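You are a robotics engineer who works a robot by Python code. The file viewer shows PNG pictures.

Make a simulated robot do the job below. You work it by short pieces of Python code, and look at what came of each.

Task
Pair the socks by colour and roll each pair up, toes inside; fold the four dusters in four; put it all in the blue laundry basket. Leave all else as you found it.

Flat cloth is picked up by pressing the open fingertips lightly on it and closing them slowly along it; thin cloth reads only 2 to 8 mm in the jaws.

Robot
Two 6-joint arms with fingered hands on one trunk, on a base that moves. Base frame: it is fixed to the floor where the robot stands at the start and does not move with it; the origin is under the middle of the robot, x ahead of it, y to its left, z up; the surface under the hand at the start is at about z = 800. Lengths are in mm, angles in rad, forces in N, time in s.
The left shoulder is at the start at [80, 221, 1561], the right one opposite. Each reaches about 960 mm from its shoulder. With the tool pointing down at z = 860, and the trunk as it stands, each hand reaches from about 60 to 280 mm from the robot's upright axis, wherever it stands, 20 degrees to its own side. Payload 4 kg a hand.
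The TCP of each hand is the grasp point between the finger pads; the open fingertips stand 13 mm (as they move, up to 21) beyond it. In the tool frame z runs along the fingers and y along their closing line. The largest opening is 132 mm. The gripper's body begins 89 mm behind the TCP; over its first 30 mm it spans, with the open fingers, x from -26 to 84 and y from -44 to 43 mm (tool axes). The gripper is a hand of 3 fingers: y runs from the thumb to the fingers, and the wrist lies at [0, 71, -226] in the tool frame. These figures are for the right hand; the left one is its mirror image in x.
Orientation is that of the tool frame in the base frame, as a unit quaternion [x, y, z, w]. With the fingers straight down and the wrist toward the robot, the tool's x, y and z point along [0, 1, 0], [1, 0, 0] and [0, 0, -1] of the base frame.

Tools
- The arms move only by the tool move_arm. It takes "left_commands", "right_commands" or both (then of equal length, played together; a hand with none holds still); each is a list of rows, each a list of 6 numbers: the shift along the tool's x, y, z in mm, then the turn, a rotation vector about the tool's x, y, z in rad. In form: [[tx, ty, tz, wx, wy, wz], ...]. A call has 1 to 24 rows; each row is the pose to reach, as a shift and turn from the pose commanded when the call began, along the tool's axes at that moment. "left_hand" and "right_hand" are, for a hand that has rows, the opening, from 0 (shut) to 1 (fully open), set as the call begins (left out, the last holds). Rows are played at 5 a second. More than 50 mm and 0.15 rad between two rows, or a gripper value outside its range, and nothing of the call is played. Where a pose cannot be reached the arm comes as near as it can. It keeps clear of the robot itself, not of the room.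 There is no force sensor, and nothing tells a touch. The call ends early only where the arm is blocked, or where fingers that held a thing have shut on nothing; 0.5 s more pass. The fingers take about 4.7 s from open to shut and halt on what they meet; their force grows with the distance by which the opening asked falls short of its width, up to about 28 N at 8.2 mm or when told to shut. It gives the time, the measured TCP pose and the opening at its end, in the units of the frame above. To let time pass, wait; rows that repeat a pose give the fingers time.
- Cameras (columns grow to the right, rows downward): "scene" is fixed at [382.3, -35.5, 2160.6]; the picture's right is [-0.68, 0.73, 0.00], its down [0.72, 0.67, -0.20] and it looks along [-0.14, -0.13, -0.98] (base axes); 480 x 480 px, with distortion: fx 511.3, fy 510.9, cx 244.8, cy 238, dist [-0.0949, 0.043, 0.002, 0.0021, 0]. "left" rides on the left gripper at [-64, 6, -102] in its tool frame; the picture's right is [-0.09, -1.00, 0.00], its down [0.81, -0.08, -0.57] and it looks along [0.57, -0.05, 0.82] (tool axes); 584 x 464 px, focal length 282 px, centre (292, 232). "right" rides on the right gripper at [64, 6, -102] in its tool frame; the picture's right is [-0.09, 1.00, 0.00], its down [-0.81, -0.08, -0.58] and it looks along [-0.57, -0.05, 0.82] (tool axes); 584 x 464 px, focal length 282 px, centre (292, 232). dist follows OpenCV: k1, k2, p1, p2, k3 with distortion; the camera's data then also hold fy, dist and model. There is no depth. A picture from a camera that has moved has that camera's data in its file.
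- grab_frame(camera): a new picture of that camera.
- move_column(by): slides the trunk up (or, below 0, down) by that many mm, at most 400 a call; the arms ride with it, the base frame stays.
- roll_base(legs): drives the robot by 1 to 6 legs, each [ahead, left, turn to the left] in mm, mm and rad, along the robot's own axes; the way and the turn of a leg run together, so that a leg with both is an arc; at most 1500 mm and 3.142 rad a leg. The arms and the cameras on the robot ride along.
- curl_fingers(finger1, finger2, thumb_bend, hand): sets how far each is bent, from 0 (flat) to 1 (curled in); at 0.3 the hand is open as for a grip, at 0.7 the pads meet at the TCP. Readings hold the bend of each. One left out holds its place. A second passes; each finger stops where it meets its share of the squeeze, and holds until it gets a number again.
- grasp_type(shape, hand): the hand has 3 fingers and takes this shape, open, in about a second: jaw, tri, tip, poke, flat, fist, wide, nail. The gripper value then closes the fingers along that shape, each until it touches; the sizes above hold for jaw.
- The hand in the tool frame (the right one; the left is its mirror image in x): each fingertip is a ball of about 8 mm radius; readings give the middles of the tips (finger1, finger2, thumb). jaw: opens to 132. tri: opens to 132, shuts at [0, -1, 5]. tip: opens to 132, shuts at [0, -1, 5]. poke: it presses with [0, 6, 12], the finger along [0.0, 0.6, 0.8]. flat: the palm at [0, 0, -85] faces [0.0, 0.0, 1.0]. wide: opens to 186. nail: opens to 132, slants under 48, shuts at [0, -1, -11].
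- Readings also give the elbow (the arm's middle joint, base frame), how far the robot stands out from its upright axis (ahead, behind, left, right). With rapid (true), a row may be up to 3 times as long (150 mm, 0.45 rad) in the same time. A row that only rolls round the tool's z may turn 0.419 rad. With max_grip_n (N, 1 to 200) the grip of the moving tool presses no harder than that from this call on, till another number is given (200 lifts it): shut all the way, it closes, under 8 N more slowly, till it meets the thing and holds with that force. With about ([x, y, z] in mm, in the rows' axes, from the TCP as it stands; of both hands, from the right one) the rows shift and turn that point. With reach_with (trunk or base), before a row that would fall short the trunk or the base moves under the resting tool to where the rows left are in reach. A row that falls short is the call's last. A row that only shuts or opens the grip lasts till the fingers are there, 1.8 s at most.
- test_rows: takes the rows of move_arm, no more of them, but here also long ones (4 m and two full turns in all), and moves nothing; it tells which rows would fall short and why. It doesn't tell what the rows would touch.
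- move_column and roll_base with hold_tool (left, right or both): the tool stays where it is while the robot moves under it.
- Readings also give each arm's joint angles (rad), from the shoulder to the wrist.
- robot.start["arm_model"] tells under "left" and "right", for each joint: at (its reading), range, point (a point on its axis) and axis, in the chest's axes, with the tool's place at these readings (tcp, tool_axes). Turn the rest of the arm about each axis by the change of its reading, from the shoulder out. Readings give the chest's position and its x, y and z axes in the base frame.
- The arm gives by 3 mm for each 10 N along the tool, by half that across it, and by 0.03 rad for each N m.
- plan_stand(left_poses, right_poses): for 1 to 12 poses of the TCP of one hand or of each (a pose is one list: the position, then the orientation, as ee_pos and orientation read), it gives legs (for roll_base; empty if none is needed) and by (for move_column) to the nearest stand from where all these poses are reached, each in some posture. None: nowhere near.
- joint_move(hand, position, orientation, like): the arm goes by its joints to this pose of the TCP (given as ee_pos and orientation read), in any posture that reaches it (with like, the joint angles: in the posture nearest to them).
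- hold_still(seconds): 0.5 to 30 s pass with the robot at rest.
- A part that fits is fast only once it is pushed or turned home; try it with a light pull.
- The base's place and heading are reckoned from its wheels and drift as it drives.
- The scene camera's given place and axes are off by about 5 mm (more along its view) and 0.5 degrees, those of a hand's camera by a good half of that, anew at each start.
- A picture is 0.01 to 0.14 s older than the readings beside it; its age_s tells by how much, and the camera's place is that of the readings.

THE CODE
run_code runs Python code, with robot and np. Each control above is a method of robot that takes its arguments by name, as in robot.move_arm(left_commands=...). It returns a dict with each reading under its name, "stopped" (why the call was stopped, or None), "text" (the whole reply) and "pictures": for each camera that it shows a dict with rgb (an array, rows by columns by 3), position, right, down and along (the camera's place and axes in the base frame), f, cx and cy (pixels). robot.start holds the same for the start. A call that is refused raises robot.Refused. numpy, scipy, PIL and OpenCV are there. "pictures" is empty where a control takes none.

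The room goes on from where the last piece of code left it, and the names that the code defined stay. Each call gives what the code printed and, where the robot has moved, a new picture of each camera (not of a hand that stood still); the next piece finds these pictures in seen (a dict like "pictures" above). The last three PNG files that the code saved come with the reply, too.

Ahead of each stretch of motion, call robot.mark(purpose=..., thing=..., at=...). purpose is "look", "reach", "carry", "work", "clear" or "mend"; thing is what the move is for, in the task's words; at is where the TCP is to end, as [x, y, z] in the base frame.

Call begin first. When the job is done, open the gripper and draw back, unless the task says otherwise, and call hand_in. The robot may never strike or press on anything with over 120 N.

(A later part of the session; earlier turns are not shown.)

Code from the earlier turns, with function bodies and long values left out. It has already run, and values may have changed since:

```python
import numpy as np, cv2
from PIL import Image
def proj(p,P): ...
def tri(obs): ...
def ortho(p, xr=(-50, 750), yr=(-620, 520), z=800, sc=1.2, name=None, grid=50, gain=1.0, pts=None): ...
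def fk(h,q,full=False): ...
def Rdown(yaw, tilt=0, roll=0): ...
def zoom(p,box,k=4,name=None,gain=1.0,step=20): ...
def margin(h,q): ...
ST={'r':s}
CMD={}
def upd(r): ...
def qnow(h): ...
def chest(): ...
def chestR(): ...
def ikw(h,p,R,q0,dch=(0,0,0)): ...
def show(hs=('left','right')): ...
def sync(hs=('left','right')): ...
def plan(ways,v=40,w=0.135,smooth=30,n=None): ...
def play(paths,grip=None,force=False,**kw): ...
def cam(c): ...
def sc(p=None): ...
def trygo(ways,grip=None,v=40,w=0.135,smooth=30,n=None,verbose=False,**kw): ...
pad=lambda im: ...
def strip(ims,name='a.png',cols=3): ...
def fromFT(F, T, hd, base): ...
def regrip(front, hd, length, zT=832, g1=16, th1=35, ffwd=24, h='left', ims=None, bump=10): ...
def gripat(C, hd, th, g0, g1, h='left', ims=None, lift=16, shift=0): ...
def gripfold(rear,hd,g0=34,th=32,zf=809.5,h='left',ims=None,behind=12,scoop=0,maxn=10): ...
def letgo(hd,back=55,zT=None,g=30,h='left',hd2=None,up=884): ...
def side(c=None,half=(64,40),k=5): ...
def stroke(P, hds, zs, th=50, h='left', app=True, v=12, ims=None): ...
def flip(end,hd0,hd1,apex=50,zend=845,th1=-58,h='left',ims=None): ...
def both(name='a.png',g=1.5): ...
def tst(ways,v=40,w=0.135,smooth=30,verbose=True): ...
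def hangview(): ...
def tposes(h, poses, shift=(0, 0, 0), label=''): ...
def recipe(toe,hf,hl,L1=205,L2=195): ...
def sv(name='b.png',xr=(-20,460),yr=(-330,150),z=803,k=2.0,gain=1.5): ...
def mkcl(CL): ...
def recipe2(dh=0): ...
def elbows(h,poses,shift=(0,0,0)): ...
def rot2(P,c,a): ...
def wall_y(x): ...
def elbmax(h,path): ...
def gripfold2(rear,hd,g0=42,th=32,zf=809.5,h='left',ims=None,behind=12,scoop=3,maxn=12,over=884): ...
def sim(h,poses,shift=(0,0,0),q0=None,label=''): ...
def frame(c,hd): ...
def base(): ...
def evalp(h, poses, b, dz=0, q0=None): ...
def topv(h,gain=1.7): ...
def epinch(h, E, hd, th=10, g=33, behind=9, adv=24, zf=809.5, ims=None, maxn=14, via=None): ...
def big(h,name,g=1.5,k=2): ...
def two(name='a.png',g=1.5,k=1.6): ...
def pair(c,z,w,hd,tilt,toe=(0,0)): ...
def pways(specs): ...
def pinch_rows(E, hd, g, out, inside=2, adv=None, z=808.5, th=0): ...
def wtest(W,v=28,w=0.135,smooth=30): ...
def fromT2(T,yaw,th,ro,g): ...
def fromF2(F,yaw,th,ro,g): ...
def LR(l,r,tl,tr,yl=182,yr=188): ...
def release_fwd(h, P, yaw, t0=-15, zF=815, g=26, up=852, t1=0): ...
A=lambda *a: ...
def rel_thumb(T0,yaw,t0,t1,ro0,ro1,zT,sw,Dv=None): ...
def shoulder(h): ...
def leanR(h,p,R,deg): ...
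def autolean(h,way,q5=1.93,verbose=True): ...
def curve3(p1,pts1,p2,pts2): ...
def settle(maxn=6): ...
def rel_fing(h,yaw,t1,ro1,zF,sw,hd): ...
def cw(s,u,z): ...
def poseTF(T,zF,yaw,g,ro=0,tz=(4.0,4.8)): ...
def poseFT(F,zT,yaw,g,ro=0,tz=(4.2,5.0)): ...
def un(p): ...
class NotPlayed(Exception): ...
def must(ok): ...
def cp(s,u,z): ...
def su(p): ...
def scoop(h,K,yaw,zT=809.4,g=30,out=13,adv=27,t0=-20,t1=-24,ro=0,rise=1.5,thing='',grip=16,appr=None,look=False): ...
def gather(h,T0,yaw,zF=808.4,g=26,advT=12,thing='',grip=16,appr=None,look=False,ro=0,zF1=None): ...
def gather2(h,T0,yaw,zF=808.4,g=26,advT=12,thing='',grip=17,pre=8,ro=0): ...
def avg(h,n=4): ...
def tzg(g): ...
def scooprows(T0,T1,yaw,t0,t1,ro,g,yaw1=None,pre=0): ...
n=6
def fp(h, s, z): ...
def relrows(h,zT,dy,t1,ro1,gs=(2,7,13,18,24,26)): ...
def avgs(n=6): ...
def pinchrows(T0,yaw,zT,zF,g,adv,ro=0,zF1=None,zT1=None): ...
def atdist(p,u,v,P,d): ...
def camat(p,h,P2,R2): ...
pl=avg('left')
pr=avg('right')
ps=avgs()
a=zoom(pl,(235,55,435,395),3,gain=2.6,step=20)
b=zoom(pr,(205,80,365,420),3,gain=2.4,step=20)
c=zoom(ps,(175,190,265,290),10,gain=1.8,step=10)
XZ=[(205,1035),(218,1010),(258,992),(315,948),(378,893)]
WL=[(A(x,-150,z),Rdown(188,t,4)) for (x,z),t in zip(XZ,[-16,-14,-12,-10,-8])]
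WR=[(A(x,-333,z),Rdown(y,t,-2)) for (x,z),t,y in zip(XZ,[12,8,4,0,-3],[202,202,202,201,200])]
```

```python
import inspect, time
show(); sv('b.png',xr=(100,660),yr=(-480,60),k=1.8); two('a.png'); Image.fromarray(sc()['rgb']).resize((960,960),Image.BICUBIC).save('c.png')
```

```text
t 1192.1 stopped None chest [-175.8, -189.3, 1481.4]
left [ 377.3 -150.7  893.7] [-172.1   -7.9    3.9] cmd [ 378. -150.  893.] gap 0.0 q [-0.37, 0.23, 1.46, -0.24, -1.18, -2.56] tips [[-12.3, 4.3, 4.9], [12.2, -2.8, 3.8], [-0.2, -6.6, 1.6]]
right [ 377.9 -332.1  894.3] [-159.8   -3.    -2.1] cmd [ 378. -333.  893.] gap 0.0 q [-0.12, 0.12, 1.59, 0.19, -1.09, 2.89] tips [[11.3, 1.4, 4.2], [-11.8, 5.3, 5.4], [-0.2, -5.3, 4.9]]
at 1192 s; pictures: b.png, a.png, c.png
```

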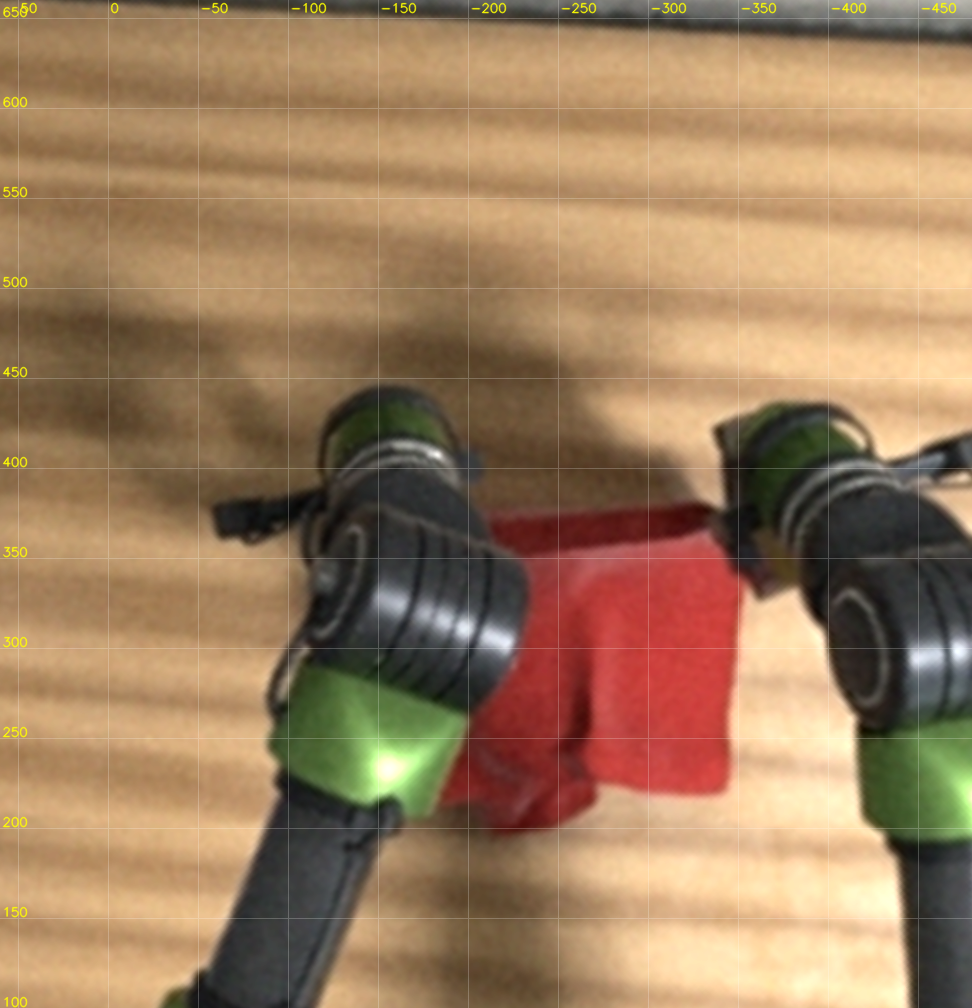

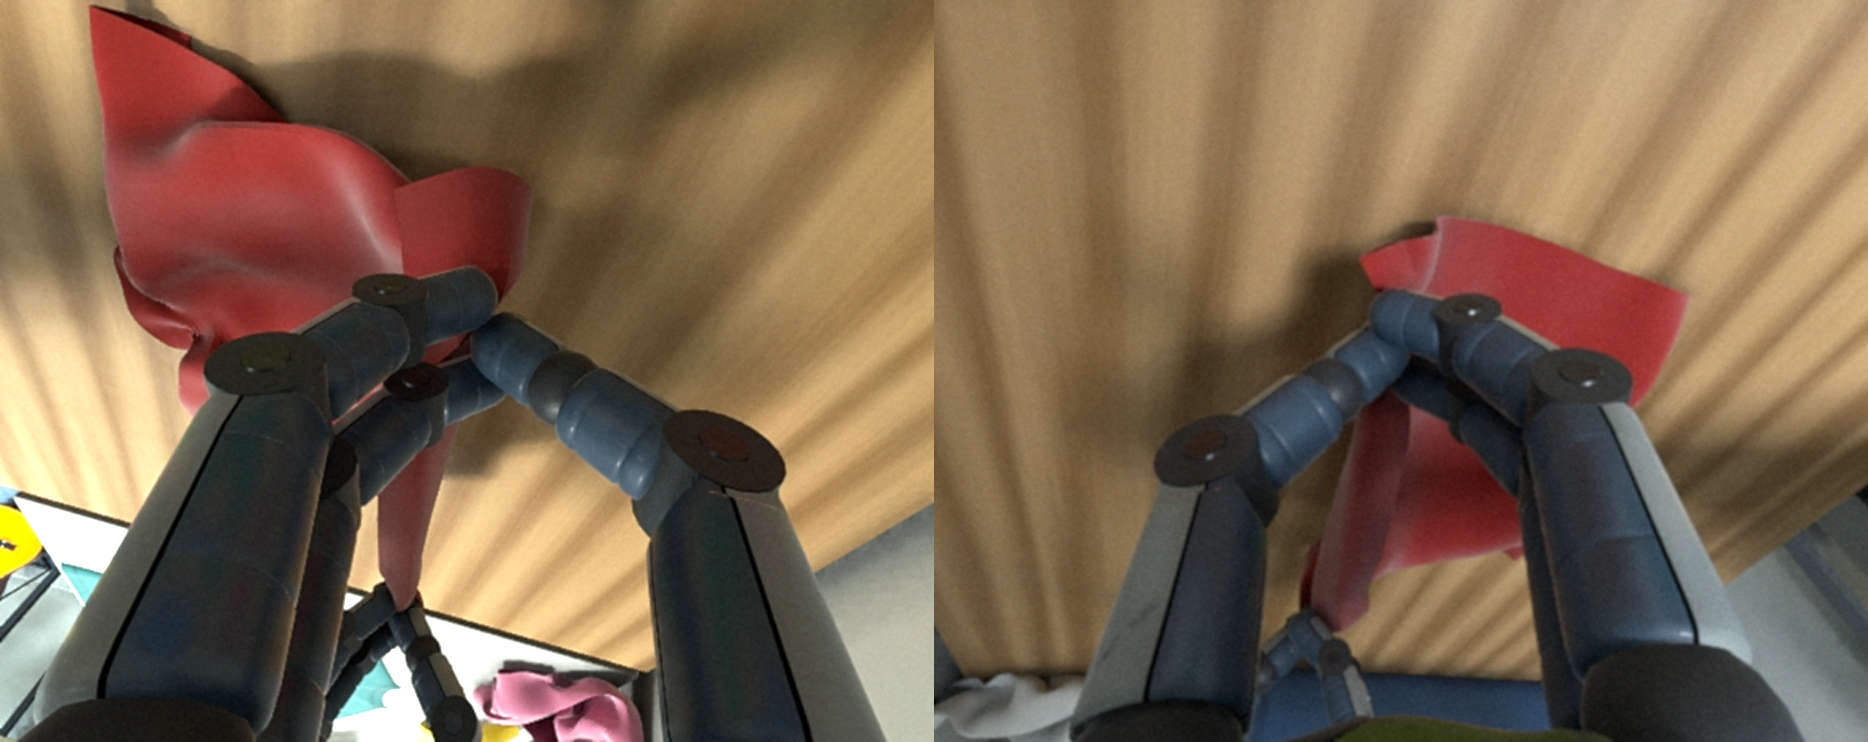

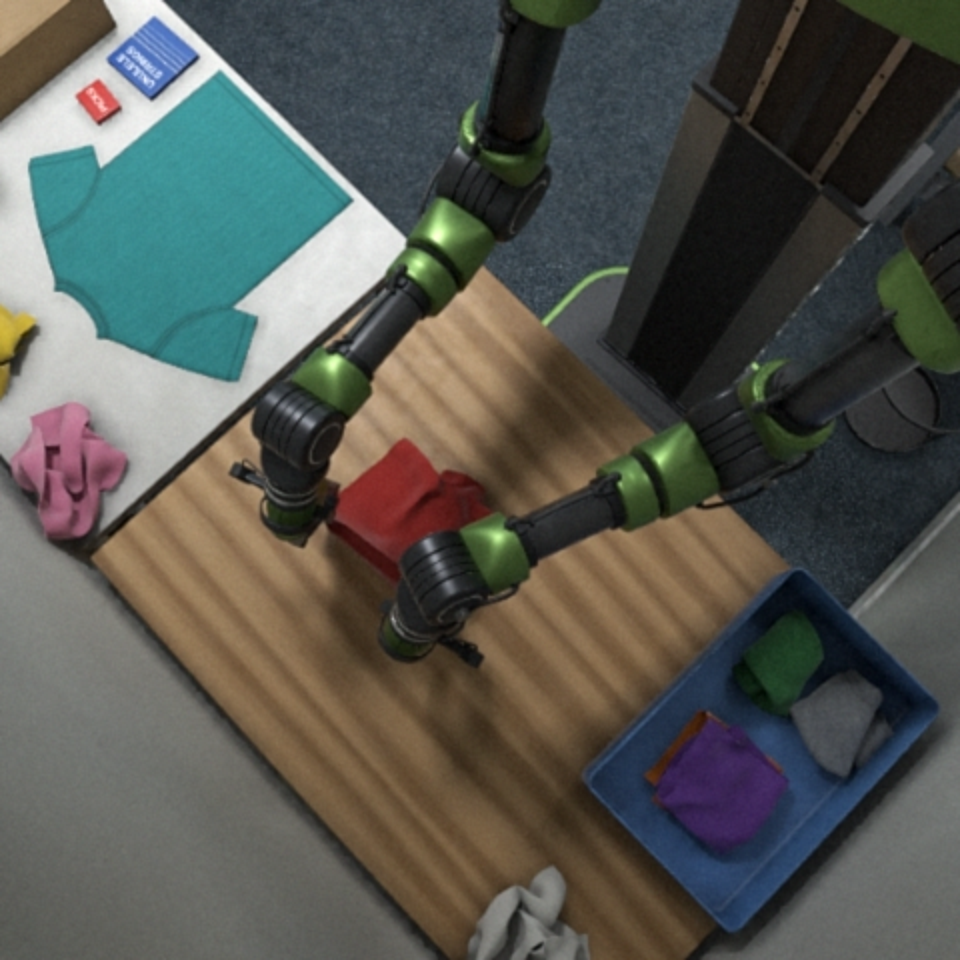

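```python
r=ST['r']
print({k:v for k,v in r.items() if k not in('pictures','text')})
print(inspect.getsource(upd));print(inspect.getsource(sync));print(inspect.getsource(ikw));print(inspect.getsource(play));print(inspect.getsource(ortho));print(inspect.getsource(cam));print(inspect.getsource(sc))
for x,z in ((150,1065),(80,1060),(20,1050),(-40,1040),(-40,990)):
    for yl,yr in ((188,200),(188,225)):
        W={'left':[(A(250,-150,1040),Rdown(188,-8,4)),(A(x,-150,z),Rdown(yl,-8,4))],'right':[(A(250,-333,1040),Rdown(200,-3,-2)),(A(x,-333,z),Rdown(yr,-3,-2))]}
        print(x,z,yl,yr);wtest(W)
```

```text
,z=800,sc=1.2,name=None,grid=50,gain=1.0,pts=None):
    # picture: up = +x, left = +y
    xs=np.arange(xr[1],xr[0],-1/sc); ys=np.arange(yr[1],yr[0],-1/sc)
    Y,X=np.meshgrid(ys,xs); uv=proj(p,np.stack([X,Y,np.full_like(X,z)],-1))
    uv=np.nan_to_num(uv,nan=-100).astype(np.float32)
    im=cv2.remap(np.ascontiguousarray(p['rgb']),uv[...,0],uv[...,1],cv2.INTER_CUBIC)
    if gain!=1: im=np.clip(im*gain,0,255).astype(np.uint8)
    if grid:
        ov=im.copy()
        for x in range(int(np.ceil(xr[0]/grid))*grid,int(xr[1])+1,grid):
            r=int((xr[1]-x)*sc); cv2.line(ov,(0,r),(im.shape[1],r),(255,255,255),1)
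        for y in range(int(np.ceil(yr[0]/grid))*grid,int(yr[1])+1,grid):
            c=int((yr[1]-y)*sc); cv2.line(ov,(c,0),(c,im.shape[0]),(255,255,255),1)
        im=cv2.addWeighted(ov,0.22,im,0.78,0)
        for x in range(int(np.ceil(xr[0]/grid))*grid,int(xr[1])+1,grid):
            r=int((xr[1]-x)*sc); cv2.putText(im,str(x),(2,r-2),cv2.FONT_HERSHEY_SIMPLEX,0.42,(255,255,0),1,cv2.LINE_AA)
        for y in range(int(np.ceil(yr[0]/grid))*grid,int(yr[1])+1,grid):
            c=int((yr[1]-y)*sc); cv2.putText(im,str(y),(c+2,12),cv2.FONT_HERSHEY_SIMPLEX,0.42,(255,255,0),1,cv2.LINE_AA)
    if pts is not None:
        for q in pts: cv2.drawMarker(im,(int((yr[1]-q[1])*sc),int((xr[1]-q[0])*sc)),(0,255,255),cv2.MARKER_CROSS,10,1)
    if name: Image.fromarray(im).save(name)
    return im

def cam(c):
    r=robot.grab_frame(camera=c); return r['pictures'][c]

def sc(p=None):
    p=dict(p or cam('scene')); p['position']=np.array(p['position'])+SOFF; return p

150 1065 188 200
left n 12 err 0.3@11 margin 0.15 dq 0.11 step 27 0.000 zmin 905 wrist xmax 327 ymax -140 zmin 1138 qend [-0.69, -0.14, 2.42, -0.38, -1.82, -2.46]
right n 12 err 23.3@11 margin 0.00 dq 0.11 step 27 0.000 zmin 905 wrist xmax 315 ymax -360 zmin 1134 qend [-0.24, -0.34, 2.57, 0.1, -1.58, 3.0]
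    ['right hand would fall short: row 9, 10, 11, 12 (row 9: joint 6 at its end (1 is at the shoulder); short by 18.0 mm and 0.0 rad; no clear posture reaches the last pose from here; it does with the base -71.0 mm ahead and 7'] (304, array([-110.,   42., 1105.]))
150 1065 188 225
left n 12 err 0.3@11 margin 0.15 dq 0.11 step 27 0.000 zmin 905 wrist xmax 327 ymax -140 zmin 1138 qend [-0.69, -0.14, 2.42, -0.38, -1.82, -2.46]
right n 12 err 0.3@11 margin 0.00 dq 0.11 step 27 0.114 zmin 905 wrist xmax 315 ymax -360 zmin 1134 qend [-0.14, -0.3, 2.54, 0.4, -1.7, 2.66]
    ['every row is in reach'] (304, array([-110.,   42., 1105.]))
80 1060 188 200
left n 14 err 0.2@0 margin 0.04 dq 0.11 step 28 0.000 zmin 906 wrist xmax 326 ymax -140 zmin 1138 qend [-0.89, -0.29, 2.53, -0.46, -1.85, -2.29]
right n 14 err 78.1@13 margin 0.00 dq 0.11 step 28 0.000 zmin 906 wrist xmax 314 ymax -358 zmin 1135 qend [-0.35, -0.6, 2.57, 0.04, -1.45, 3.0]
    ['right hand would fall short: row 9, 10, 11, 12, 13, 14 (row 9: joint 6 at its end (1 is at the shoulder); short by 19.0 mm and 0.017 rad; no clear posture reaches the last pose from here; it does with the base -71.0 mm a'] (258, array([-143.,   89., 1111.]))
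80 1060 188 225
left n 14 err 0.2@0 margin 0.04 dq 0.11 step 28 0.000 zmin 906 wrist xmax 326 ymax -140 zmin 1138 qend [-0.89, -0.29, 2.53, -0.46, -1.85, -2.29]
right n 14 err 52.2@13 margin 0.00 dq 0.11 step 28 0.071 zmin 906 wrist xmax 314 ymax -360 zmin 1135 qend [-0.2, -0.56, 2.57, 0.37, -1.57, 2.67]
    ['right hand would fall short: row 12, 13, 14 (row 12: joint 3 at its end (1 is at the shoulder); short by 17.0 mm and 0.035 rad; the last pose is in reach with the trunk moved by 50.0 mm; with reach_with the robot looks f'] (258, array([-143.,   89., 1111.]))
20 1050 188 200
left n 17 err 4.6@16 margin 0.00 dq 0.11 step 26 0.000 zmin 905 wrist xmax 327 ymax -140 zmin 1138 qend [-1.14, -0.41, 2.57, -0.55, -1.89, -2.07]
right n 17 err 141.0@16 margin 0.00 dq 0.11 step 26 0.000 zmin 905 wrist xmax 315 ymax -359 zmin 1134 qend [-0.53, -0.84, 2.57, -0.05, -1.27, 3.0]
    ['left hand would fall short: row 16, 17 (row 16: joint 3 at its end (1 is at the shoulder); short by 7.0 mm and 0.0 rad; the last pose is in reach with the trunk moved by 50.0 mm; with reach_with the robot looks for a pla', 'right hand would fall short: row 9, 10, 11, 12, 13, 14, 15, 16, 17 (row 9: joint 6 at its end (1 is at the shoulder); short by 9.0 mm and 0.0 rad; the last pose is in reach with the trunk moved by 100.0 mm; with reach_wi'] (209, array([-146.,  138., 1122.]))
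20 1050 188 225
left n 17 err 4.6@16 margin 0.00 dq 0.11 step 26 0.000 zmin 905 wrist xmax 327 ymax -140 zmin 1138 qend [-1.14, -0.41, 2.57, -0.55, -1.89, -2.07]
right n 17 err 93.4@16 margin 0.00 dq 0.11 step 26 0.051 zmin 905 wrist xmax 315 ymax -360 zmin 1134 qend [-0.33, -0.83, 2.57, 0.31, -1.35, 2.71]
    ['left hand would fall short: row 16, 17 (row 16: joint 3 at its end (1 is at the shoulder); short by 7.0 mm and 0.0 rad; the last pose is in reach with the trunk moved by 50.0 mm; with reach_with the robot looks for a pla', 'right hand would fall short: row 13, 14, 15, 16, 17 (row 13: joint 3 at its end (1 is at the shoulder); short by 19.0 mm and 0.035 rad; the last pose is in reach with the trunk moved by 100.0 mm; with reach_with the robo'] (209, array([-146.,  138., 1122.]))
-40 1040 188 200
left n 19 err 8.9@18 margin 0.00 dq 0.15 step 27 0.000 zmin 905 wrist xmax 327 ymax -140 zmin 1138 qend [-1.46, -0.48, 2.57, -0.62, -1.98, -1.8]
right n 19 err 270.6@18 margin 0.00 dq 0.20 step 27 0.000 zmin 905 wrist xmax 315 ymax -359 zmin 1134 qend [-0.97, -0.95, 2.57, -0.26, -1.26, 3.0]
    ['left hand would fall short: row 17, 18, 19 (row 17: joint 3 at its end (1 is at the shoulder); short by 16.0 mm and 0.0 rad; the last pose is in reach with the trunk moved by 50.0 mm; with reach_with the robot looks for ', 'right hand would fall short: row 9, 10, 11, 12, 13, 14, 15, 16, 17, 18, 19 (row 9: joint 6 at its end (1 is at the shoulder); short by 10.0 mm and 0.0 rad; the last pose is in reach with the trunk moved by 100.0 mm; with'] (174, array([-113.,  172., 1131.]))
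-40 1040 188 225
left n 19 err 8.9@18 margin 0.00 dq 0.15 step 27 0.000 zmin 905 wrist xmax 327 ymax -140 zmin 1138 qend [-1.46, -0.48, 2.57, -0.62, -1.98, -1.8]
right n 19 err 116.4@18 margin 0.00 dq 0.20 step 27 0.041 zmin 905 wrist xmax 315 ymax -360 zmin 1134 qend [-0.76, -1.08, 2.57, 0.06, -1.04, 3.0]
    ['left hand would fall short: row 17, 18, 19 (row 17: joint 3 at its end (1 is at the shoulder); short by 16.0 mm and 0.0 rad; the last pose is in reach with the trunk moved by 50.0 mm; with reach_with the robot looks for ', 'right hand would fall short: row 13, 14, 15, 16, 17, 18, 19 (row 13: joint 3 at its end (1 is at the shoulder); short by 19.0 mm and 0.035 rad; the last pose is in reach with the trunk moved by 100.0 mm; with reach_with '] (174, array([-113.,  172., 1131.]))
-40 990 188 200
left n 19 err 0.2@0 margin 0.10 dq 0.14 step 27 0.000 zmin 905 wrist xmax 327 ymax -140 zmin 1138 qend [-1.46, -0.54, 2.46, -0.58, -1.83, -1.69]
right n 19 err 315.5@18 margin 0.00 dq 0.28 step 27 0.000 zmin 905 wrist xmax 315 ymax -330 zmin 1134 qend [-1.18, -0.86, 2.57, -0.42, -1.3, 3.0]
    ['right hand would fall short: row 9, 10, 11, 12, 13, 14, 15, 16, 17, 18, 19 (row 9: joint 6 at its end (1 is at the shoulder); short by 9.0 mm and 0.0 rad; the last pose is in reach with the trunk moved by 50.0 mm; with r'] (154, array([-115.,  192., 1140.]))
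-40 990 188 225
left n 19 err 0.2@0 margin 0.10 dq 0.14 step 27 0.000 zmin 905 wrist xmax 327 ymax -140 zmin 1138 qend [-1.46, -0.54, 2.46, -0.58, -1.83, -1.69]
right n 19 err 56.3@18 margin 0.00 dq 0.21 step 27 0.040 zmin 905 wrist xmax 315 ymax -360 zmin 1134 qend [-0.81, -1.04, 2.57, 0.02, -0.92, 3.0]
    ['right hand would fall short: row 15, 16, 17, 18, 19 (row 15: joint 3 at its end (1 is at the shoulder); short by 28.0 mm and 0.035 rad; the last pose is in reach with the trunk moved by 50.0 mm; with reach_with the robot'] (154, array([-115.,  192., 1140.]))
at 1192 s; pictures: scene
```

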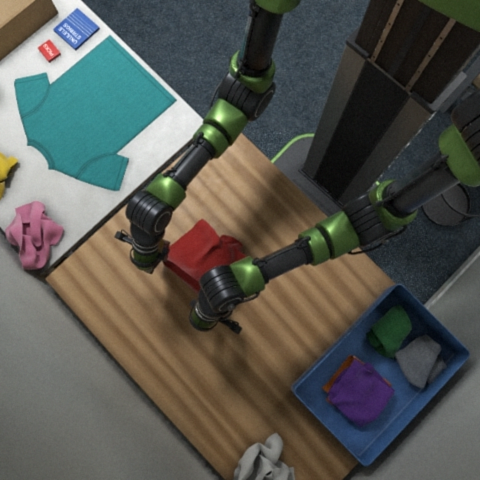

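```python
robot.mark(purpose='mend',thing='red duster: lift so that the tucked lower edge hangs free',at=[235,-150,1066])
RL=Rdown(188,-8,4);RR=Rdown(203,-3,-2)
W={'left':[(A(330,-150,965),RL),(A(262,-150,1035),RL),(A(235,-150,1066),RL)],'right':[(A(330,-333,965),RR),(A(262,-333,1035),Rdown(206,-3,-2)),(A(235,-333,1066),Rdown(208,-3,-2))]}
if wtest(W,v=36): must(trygo(W,v=36))
show(); two('a.png',g=1.6); sv('b.png',xr=(60,460),yr=(-460,-20),z=830,k=2)
```

```text
left n 8 err 0.3@7 margin 0.24 dq 0.13 step 32 0.000 zmin 909 wrist xmax 327 ymax -140 zmin 1142 qend [-0.53, 0.04, 2.23, -0.3, -1.77, -2.57]
right n 8 err 0.3@7 margin 0.10 dq 0.12 step 32 0.026 zmin 909 wrist xmax 315 ymax -361 zmin 1138 qend [-0.15, -0.09, 2.36, 0.23, -1.65, 2.9]
    ['every row is in reach'] (338, array([ -53.,    6., 1108.]))
t 1194.2 stopped None chest [-177.0, -189.3, 1481.4]
left [ 234.8 -150.  1065.7] [-172.1   -7.8    3.9] cmd [ 235. -150. 1066.] gap 0.0 q [-0.53, 0.03, 2.24, -0.3, -1.77, -2.58] tips [[-12.3, 4.3, 4.9], [12.2, -2.8, 3.8], [-0.2, -6.6, 1.6]]
right [ 235.7 -332.5 1065.9] [-152.    -2.7   -2.4] cmd [ 235. -333. 1066.] gap 0.0 q [-0.15, -0.1, 2.36, 0.24, -1.65, 2.91] tips [[11.3, 1.4, 4.2], [-11.8, 5.3, 5.4], [-0.2, -5.3, 4.9]]
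at 1196 s; pictures: scene, right, left, a.png, b.png
```

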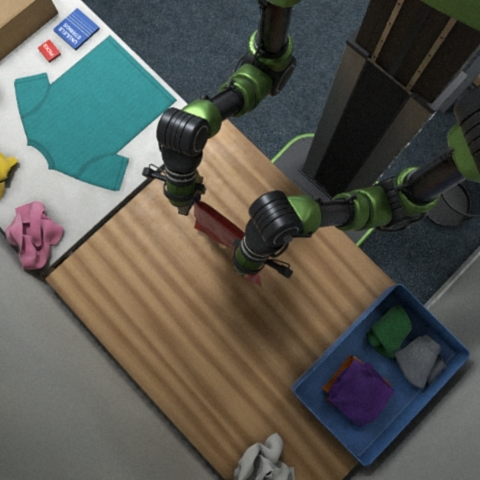

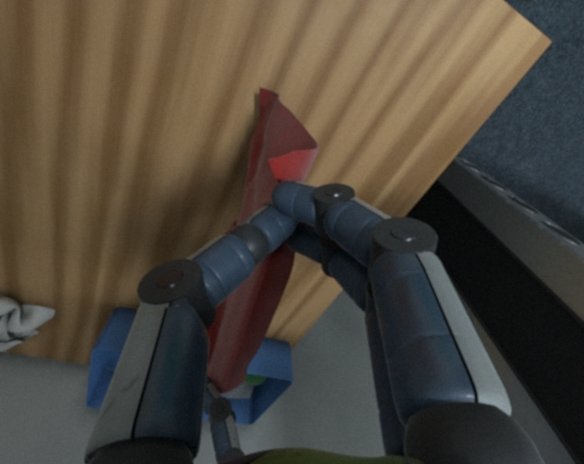

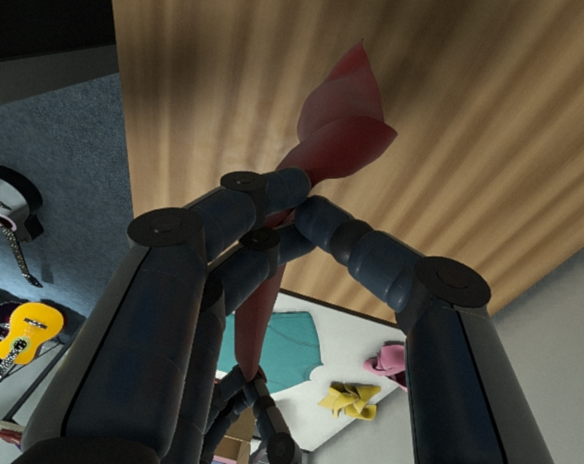

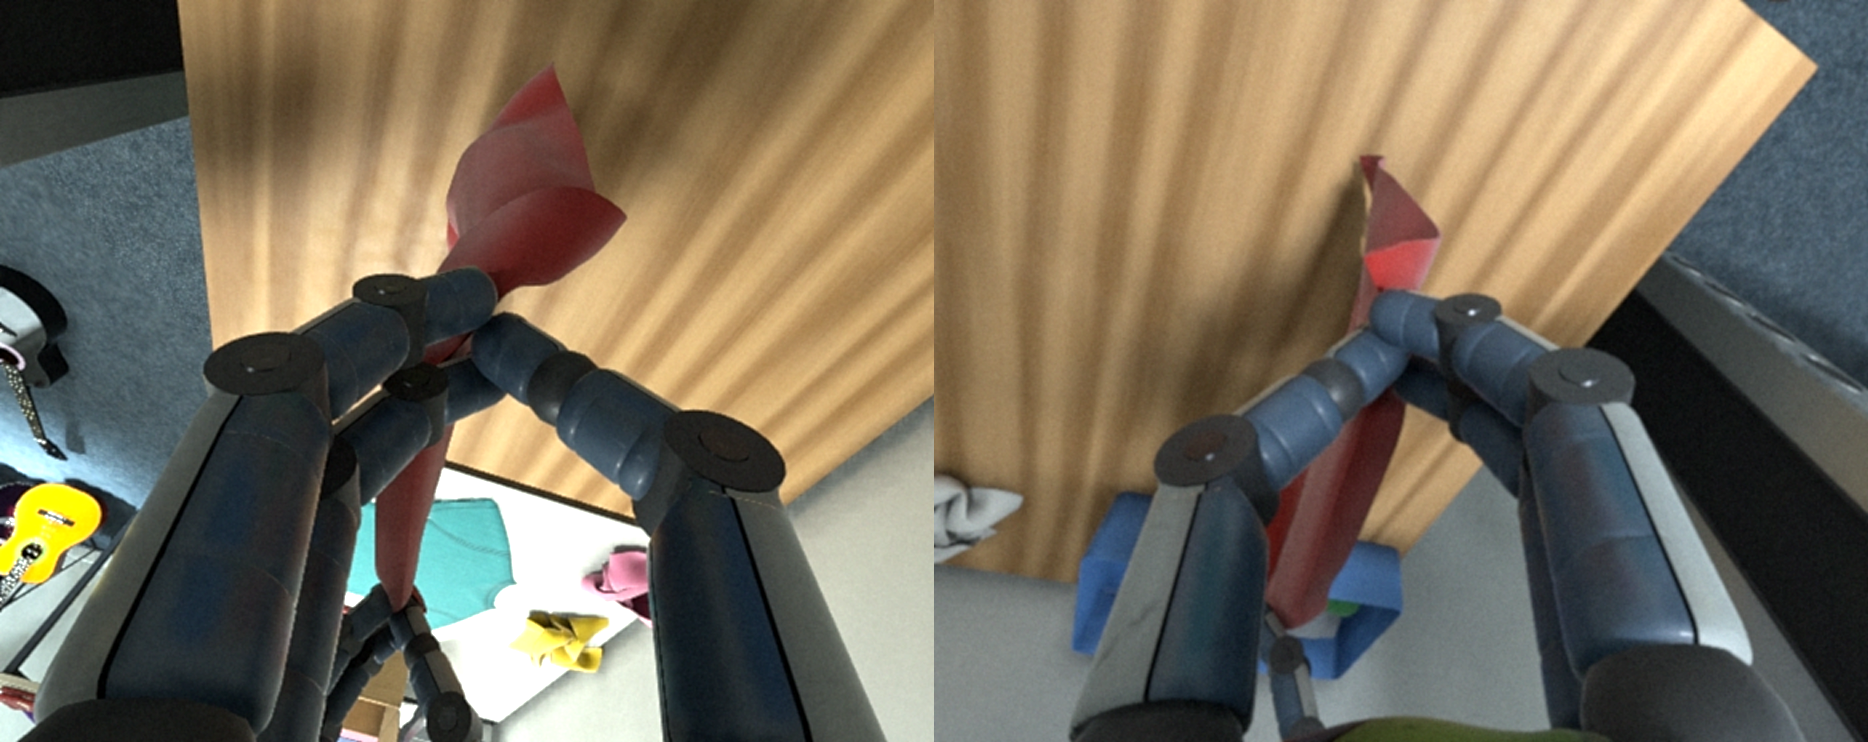

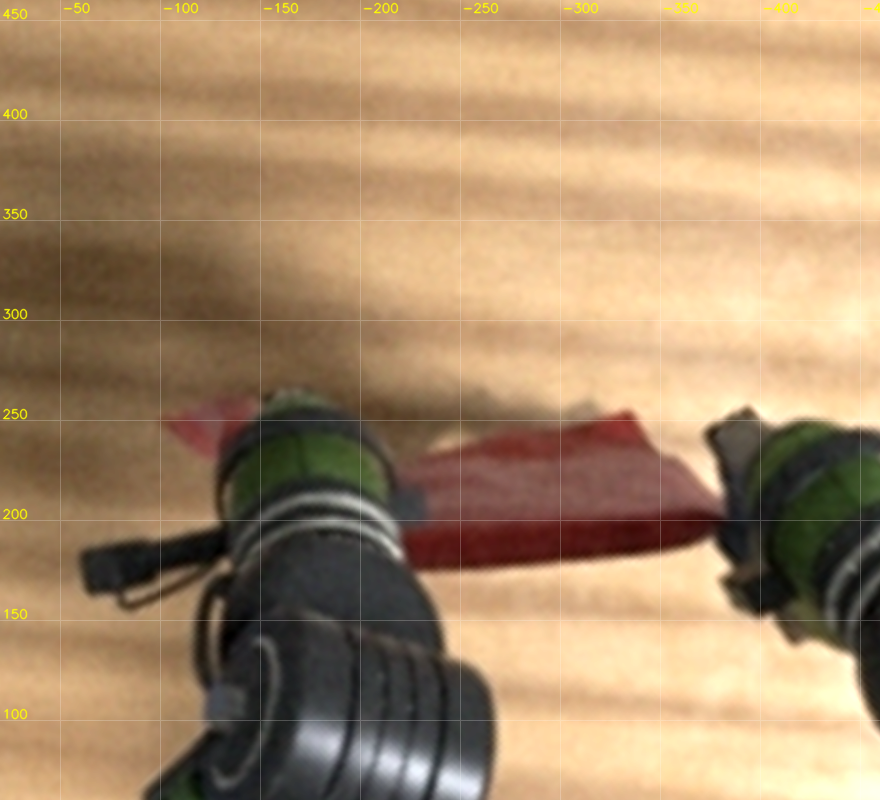

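```python
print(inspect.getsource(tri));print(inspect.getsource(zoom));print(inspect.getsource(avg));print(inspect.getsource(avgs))
S=avgs();pl=avg('left');pr=avg('right')
uR=proj(S,A(254,-335,830));uL=proj(S,A(250,-100,830));print(uR,uL)
print(tri([(S,uR),(pr,(262,89))]) if True else '')
print(tri([(S,uL),(pl,(362,41))]))
a=zoom(S,(185,185,285,300),7,gain=1.8,step=10);b=zoom(pr,(215,70,335,210),6,gain=1.8,step=10)
n=min(a.shape[0],b.shape[0]);Image.fromarray(np.hstack([a[:n],b[:n]])).save('a.png')
```

```text
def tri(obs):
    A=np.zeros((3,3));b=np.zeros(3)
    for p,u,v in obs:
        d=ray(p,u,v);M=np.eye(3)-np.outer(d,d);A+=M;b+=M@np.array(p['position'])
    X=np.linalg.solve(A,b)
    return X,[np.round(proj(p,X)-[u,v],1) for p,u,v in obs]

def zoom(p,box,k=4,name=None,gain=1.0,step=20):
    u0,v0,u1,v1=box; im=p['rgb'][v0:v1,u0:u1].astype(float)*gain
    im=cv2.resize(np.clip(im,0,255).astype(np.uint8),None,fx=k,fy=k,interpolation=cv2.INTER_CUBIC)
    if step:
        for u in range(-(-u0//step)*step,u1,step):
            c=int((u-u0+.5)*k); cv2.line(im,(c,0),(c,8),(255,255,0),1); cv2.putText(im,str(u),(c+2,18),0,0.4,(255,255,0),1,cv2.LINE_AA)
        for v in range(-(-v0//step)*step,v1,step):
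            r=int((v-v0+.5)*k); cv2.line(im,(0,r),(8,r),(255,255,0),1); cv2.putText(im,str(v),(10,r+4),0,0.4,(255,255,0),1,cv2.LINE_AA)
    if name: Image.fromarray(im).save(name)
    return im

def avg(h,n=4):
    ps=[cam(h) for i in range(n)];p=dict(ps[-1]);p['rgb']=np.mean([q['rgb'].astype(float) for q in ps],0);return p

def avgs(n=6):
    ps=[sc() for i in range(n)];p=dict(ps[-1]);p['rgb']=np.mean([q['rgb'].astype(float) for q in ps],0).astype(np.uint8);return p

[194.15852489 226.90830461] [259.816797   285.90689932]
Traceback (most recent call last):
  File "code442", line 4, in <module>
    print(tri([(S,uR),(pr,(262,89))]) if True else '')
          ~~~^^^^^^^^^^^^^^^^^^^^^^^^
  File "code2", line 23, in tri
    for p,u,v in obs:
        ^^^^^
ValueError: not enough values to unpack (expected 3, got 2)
at 1199 s; pictures: none, as the robot has not moved
```

```python
print(tri([(S,*uR),(pr,262,89)]),tri([(S,*uR),(pr,277,93)]))
print(tri([(S,*uL),(pl,362,41)]))
a=zoom(S,(185,185,285,300),7,gain=1.8,step=10);b=zoom(pr,(215,70,335,210),6,gain=1.8,step=10)
n=min(a.shape[0],b.shape[0]);Image.fromarray(np.hstack([a[:n],b[:n]])).save('a.png')
```

```text
(array([ 255.60640689, -334.0145539 ,  835.18101192]), [array([-0.3,  0.3]), array([1. , 0.6])]) (array([ 246.88725935, -335.50647719,  827.38583756]), [array([ 1.8, -1.8]), array([-5.8, -2.9])])
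(array([253.32137939, -96.62986079, 863.90514988]), [array([0.5, 0.5]), array([-0.8,  2.2])])
at 1199 s; pictures: a.png
```

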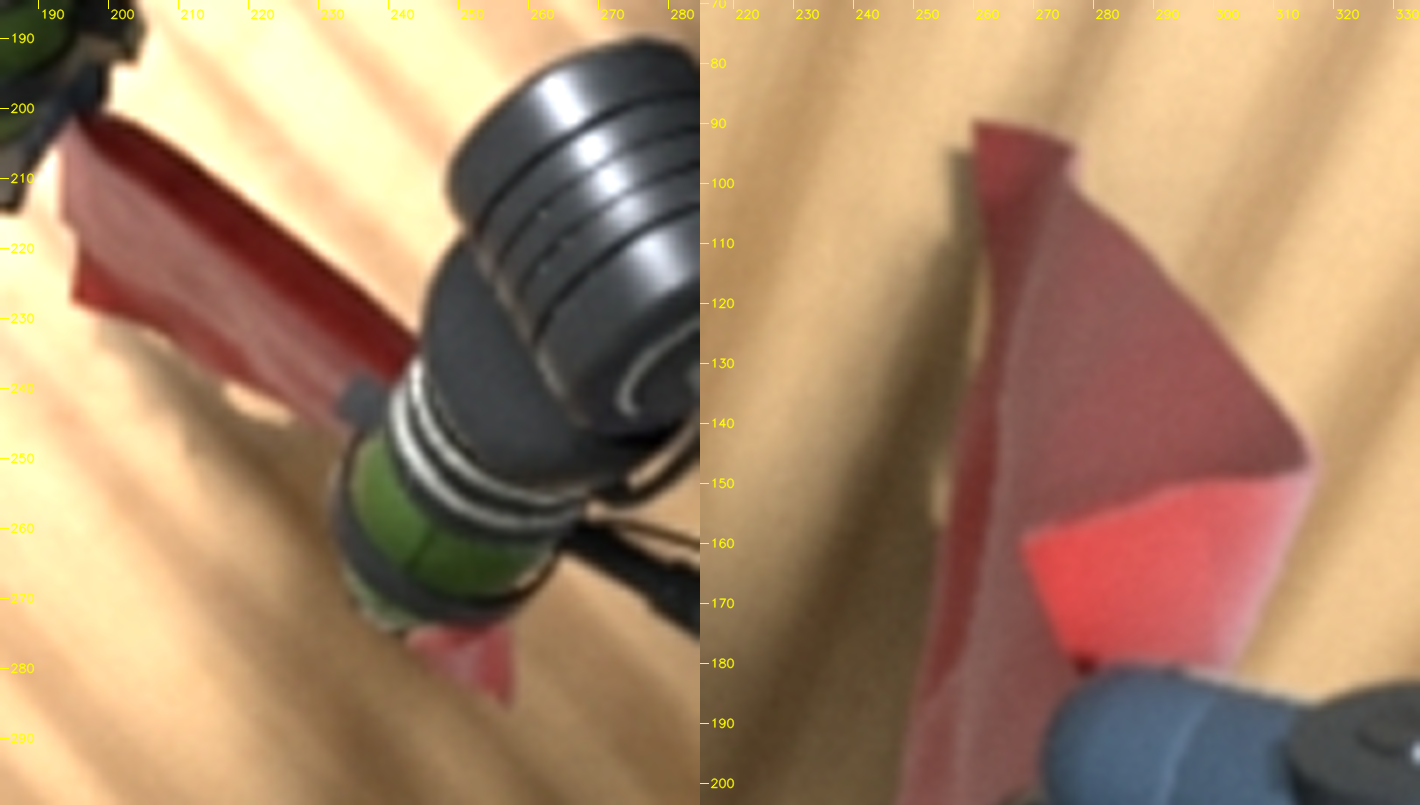

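```python
s=robot.start
print({k:v for k,v in s.items() if k in('robot x, y, heading','stands out','chest position','left_ee_pos','right_ee_pos')})
ims=[cv2.resize(s['pictures'][c]['rgb'],(700,560)) if c!='scene' else cv2.resize(s['pictures'][c]['rgb'],(560,560)) for c in s['pictures']]
Image.fromarray(np.hstack(ims)).save('a.png')
ortho(sc(),xr=(-900,300),yr=(-900,600),z=0,sc=0.7,name='b.png',gain=2.0,grid=100)
import glob;print(len(glob.glob('*.png')),sorted(glob.glob('*'))[:40])
```

```text
{'left_ee_pos': [563.2, -65.5, 992.4], 'right_ee_pos': [351.9, -525.6, 912.0], 'robot x, y, heading': [-0.5, 2.3, 0.003], 'stands out': [700.0, 290.0, 320.0, 580.0], 'chest position': [4.1, -2.4, 1560.8]}
30 ['a.png', 'b.png', 'c.png', 'd.png', 'e.png', 'f.png', 'g.png', 'h.png', 'i.png', 'j.png', 'k.png', 'l.png', 'm.png', 'n.png', 'now.json', 'o.png', 'o_left.png', 'o_right.png', 'o_scene.png', 'p.png', 'pics', 'printed.txt', 'q.png', 'r.png', 's.png', 'scene_big.png', 't.png', 'u.png', 'v.png', 'w.png', 'x.png', 'y.png', 'z.png']
at 1199 s; pictures: a.png, b.png
```

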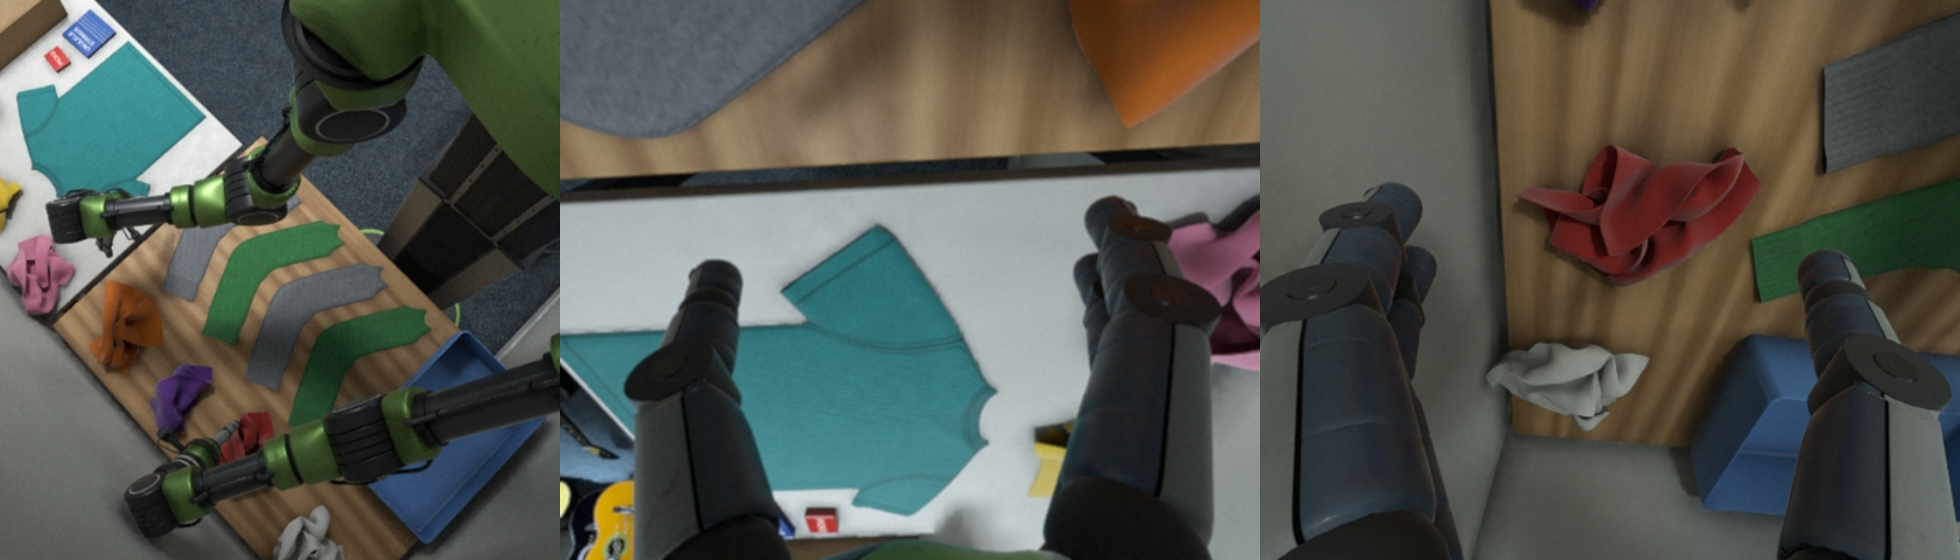

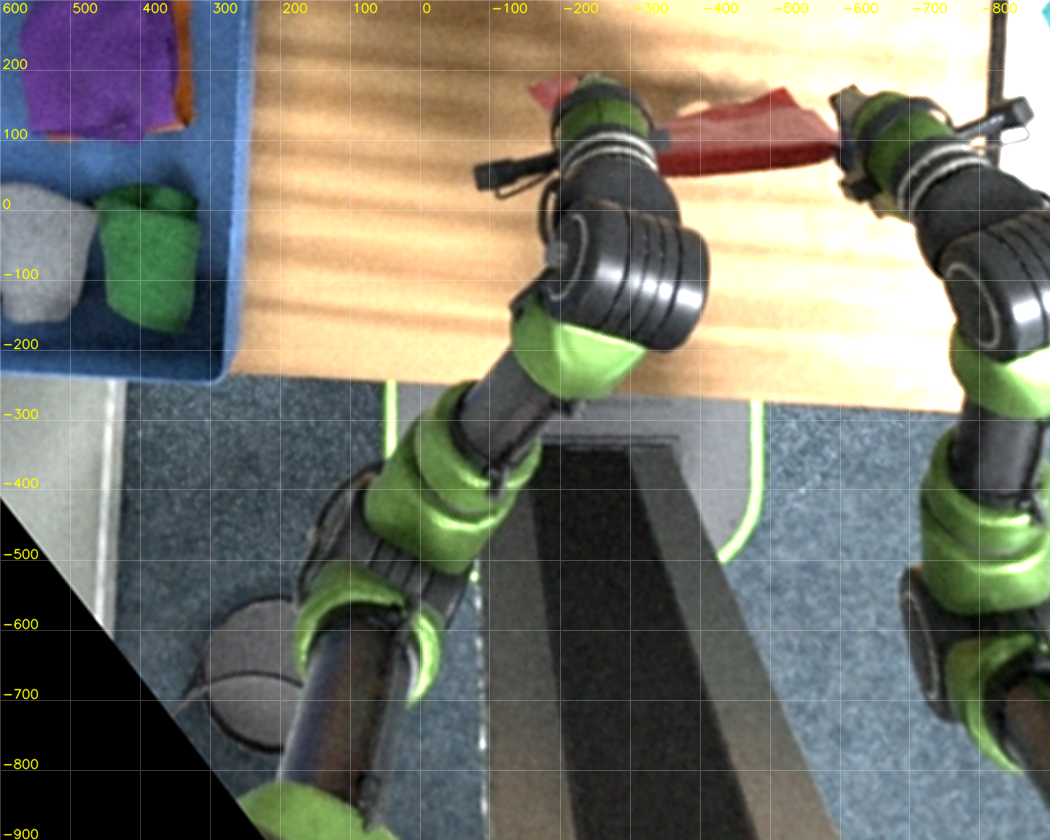

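```python
S=avgs()
ortho(S,xr=(-120,120),yr=(-560,160),z=800.5,sc=1.8,name='b.png',gain=1.3,grid=50)
def chain(h,way,dz=0):
    sv_=CMD[h];CMD[h]=(sv_[0]-A(0,0,0),sv_[1])
    pa=plan({h:[(np.array(p)-A(0,0,dz),R) for p,R in way]},v=25)[h];CMD[h]=sv_
    q=qnow(h);w=0;mm=9;dq=0
    for p,R in pa:
        q1,e=ikw(h,p,R,q);dq=max(dq,np.abs(q1-q).max());q=q1;w=max(w,e);mm=min(mm,margin(h,q))
    pts=fk(h,q,True)[2]@chestR().T+chest()
    return round(w,1),round(mm,2),round(dq,2),np.round(q,2).tolist(),np.round(pts[[2,4]]).tolist()
for dy in (0,-60):
  for yaw in (215,230,245):
    for t in (0,15,28):
        print(dy,yaw,t,chain('right',[(A(200,-333+dy/2,1066),Rdown(210,0,0)),(A(-50,-333+dy,1050),Rdown(yaw,t,0)),(A(-50,-333+dy,985),Rdown(yaw,t,0))],100))
  print('L',dy,chain('left',[(A(200,-150+dy/2,1066),Rdown(188,-8,4)),(A(-50,-150+dy,1050),Rdown(188,0,0)),(A(-50,-150+dy,985),Rdown(188,0,0))],100))
```

```text
0 215 0 (np.float64(406.4), np.float64(0.0), np.float64(0.45), [-1.64, -0.79, 2.33, -0.63, -1.2, 3.0], [[-86.0, -647.0, 1191.0], [-109.0, -307.0, 1141.0]])
0 215 15 (np.float64(55.1), np.float64(0.0), np.float64(1.32), [0.05, -1.15, 2.18, 1.26, -0.56, 1.51], [[-428.0, -389.0, 1293.0], [-154.0, -406.0, 1085.0]])
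0 215 28 (np.float64(77.1), np.float64(0.0), np.float64(0.91), [-0.24, -1.15, 2.04, 2.22, -0.44, 0.73], [[-420.0, -485.0, 1295.0], [-184.0, -429.0, 1050.0]])
0 230 0 (np.float64(259.8), np.float64(0.0), np.float64(0.39), [-1.36, -0.94, 2.32, -0.42, -0.78, 3.0], [[-164.0, -683.0, 1231.0], [-92.0, -363.0, 1128.0]])
0 230 15 (np.float64(144.7), np.float64(0.0), np.float64(1.48), [1.87, -0.93, 2.2, 0.07, -2.01, 0.04], [[-19.0, -143.0, 1227.0], [-113.0, -444.0, 1089.0]])
0 230 28 (np.float64(261.0), np.float64(0.0), np.float64(0.95), [1.87, -0.79, 2.13, 0.19, -2.01, 0.12], [[-30.0, -179.0, 1192.0], [-127.0, -488.0, 1076.0]])
0 245 0 (np.float64(0.2), np.float64(0.09), np.float64(0.12), [-0.5, -0.99, 2.27, 0.58, -0.78, 2.18], [[-360.0, -546.0, 1244.0], [-80.0, -397.0, 1111.0]])
0 245 15 (np.float64(107.4), np.float64(0.0), np.float64(0.61), [1.63, -0.92, 2.19, 0.37, -2.01, 0.44], [[-85.0, -134.0, 1224.0], [-104.0, -449.0, 1087.0]])
0 245 28 (np.float64(296.8), np.float64(0.0), np.float64(0.64), [1.87, -0.77, 2.14, 0.2, -2.01, 0.21], [[-32.0, -185.0, 1187.0], [-130.0, -497.0, 1081.0]])
L 0 (np.float64(0.2), np.float64(0.13), np.float64(0.14), [-1.67, -0.51, 2.12, -0.69, -1.76, -1.41], [[-84.0, 182.0, 1135.0], [-120.0, -160.0, 1111.0]])
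-60 215 0 (np.float64(0.1), np.float64(0.07), np.float64(0.83), [1.8, -0.99, 2.27, 0.46, -1.82, 0.72], [[-35.0, -124.0, 1243.0], [-108.0, -434.0, 1111.0]])
-60 215 15 (np.float64(135.4), np.float64(0.0), np.float64(0.61), [1.87, -0.83, 2.18, 0.36, -2.01, 0.38], [[-28.0, -170.0, 1200.0], [-124.0, -481.0, 1090.0]])
-60 215 28 (np.float64(216.2), np.float64(0.0), np.float64(0.56), [1.87, -0.7, 2.09, 0.47, -2.01, 0.4], [[-38.0, -205.0, 1171.0], [-136.0, -519.0, 1071.0]])
-60 230 0 (np.float64(0.1), np.float64(0.09), np.float64(0.47), [1.4, -0.95, 2.27, 0.52, -1.78, 0.86], [[-150.0, -130.0, 1232.0], [-95.0, -447.0, 1111.0]])
-60 230 15 (np.float64(162.8), np.float64(0.0), np.float64(0.42), [1.87, -0.79, 2.18, 0.37, -2.01, 0.45], [[-30.0, -179.0, 1191.0], [-128.0, -494.0, 1092.0]])
-60 230 28 (np.float64(274.3), np.float64(0.0), np.float64(0.41), [1.87, -0.65, 2.1, 0.44, -2.01, 0.43], [[-43.0, -220.0, 1161.0], [-143.0, -539.0, 1082.0]])
-60 245 0 (np.float64(0.2), np.float64(0.1), np.float64(0.33), [1.14, -0.91, 2.26, 0.53, -1.82, 0.87], [[-215.0, -161.0, 1221.0], [-80.0, -457.0, 1111.0]])
-60 245 15 (np.float64(182.4), np.float64(0.0), np.float64(0.37), [1.62, -0.76, 2.17, 0.42, -2.01, 0.52], [[-90.0, -179.0, 1183.0], [-107.0, -511.0, 1093.0]])
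-60 245 28 (np.float64(372.1), np.float64(0.0), np.float64(0.43), [1.83, -0.61, 2.12, 0.36, -2.01, 0.39], [[-54.0, -230.0, 1153.0], [-141.0, -557.0, 1095.0]])
L -60 (np.float64(0.2), np.float64(0.1), np.float64(0.11), [-1.65, -0.34, 2.01, -0.7, -1.79, -1.46], [[-92.0, 123.0, 1115.0], [-120.0, -220.0, 1111.0]])
at 1199 s; pictures: b.png
```

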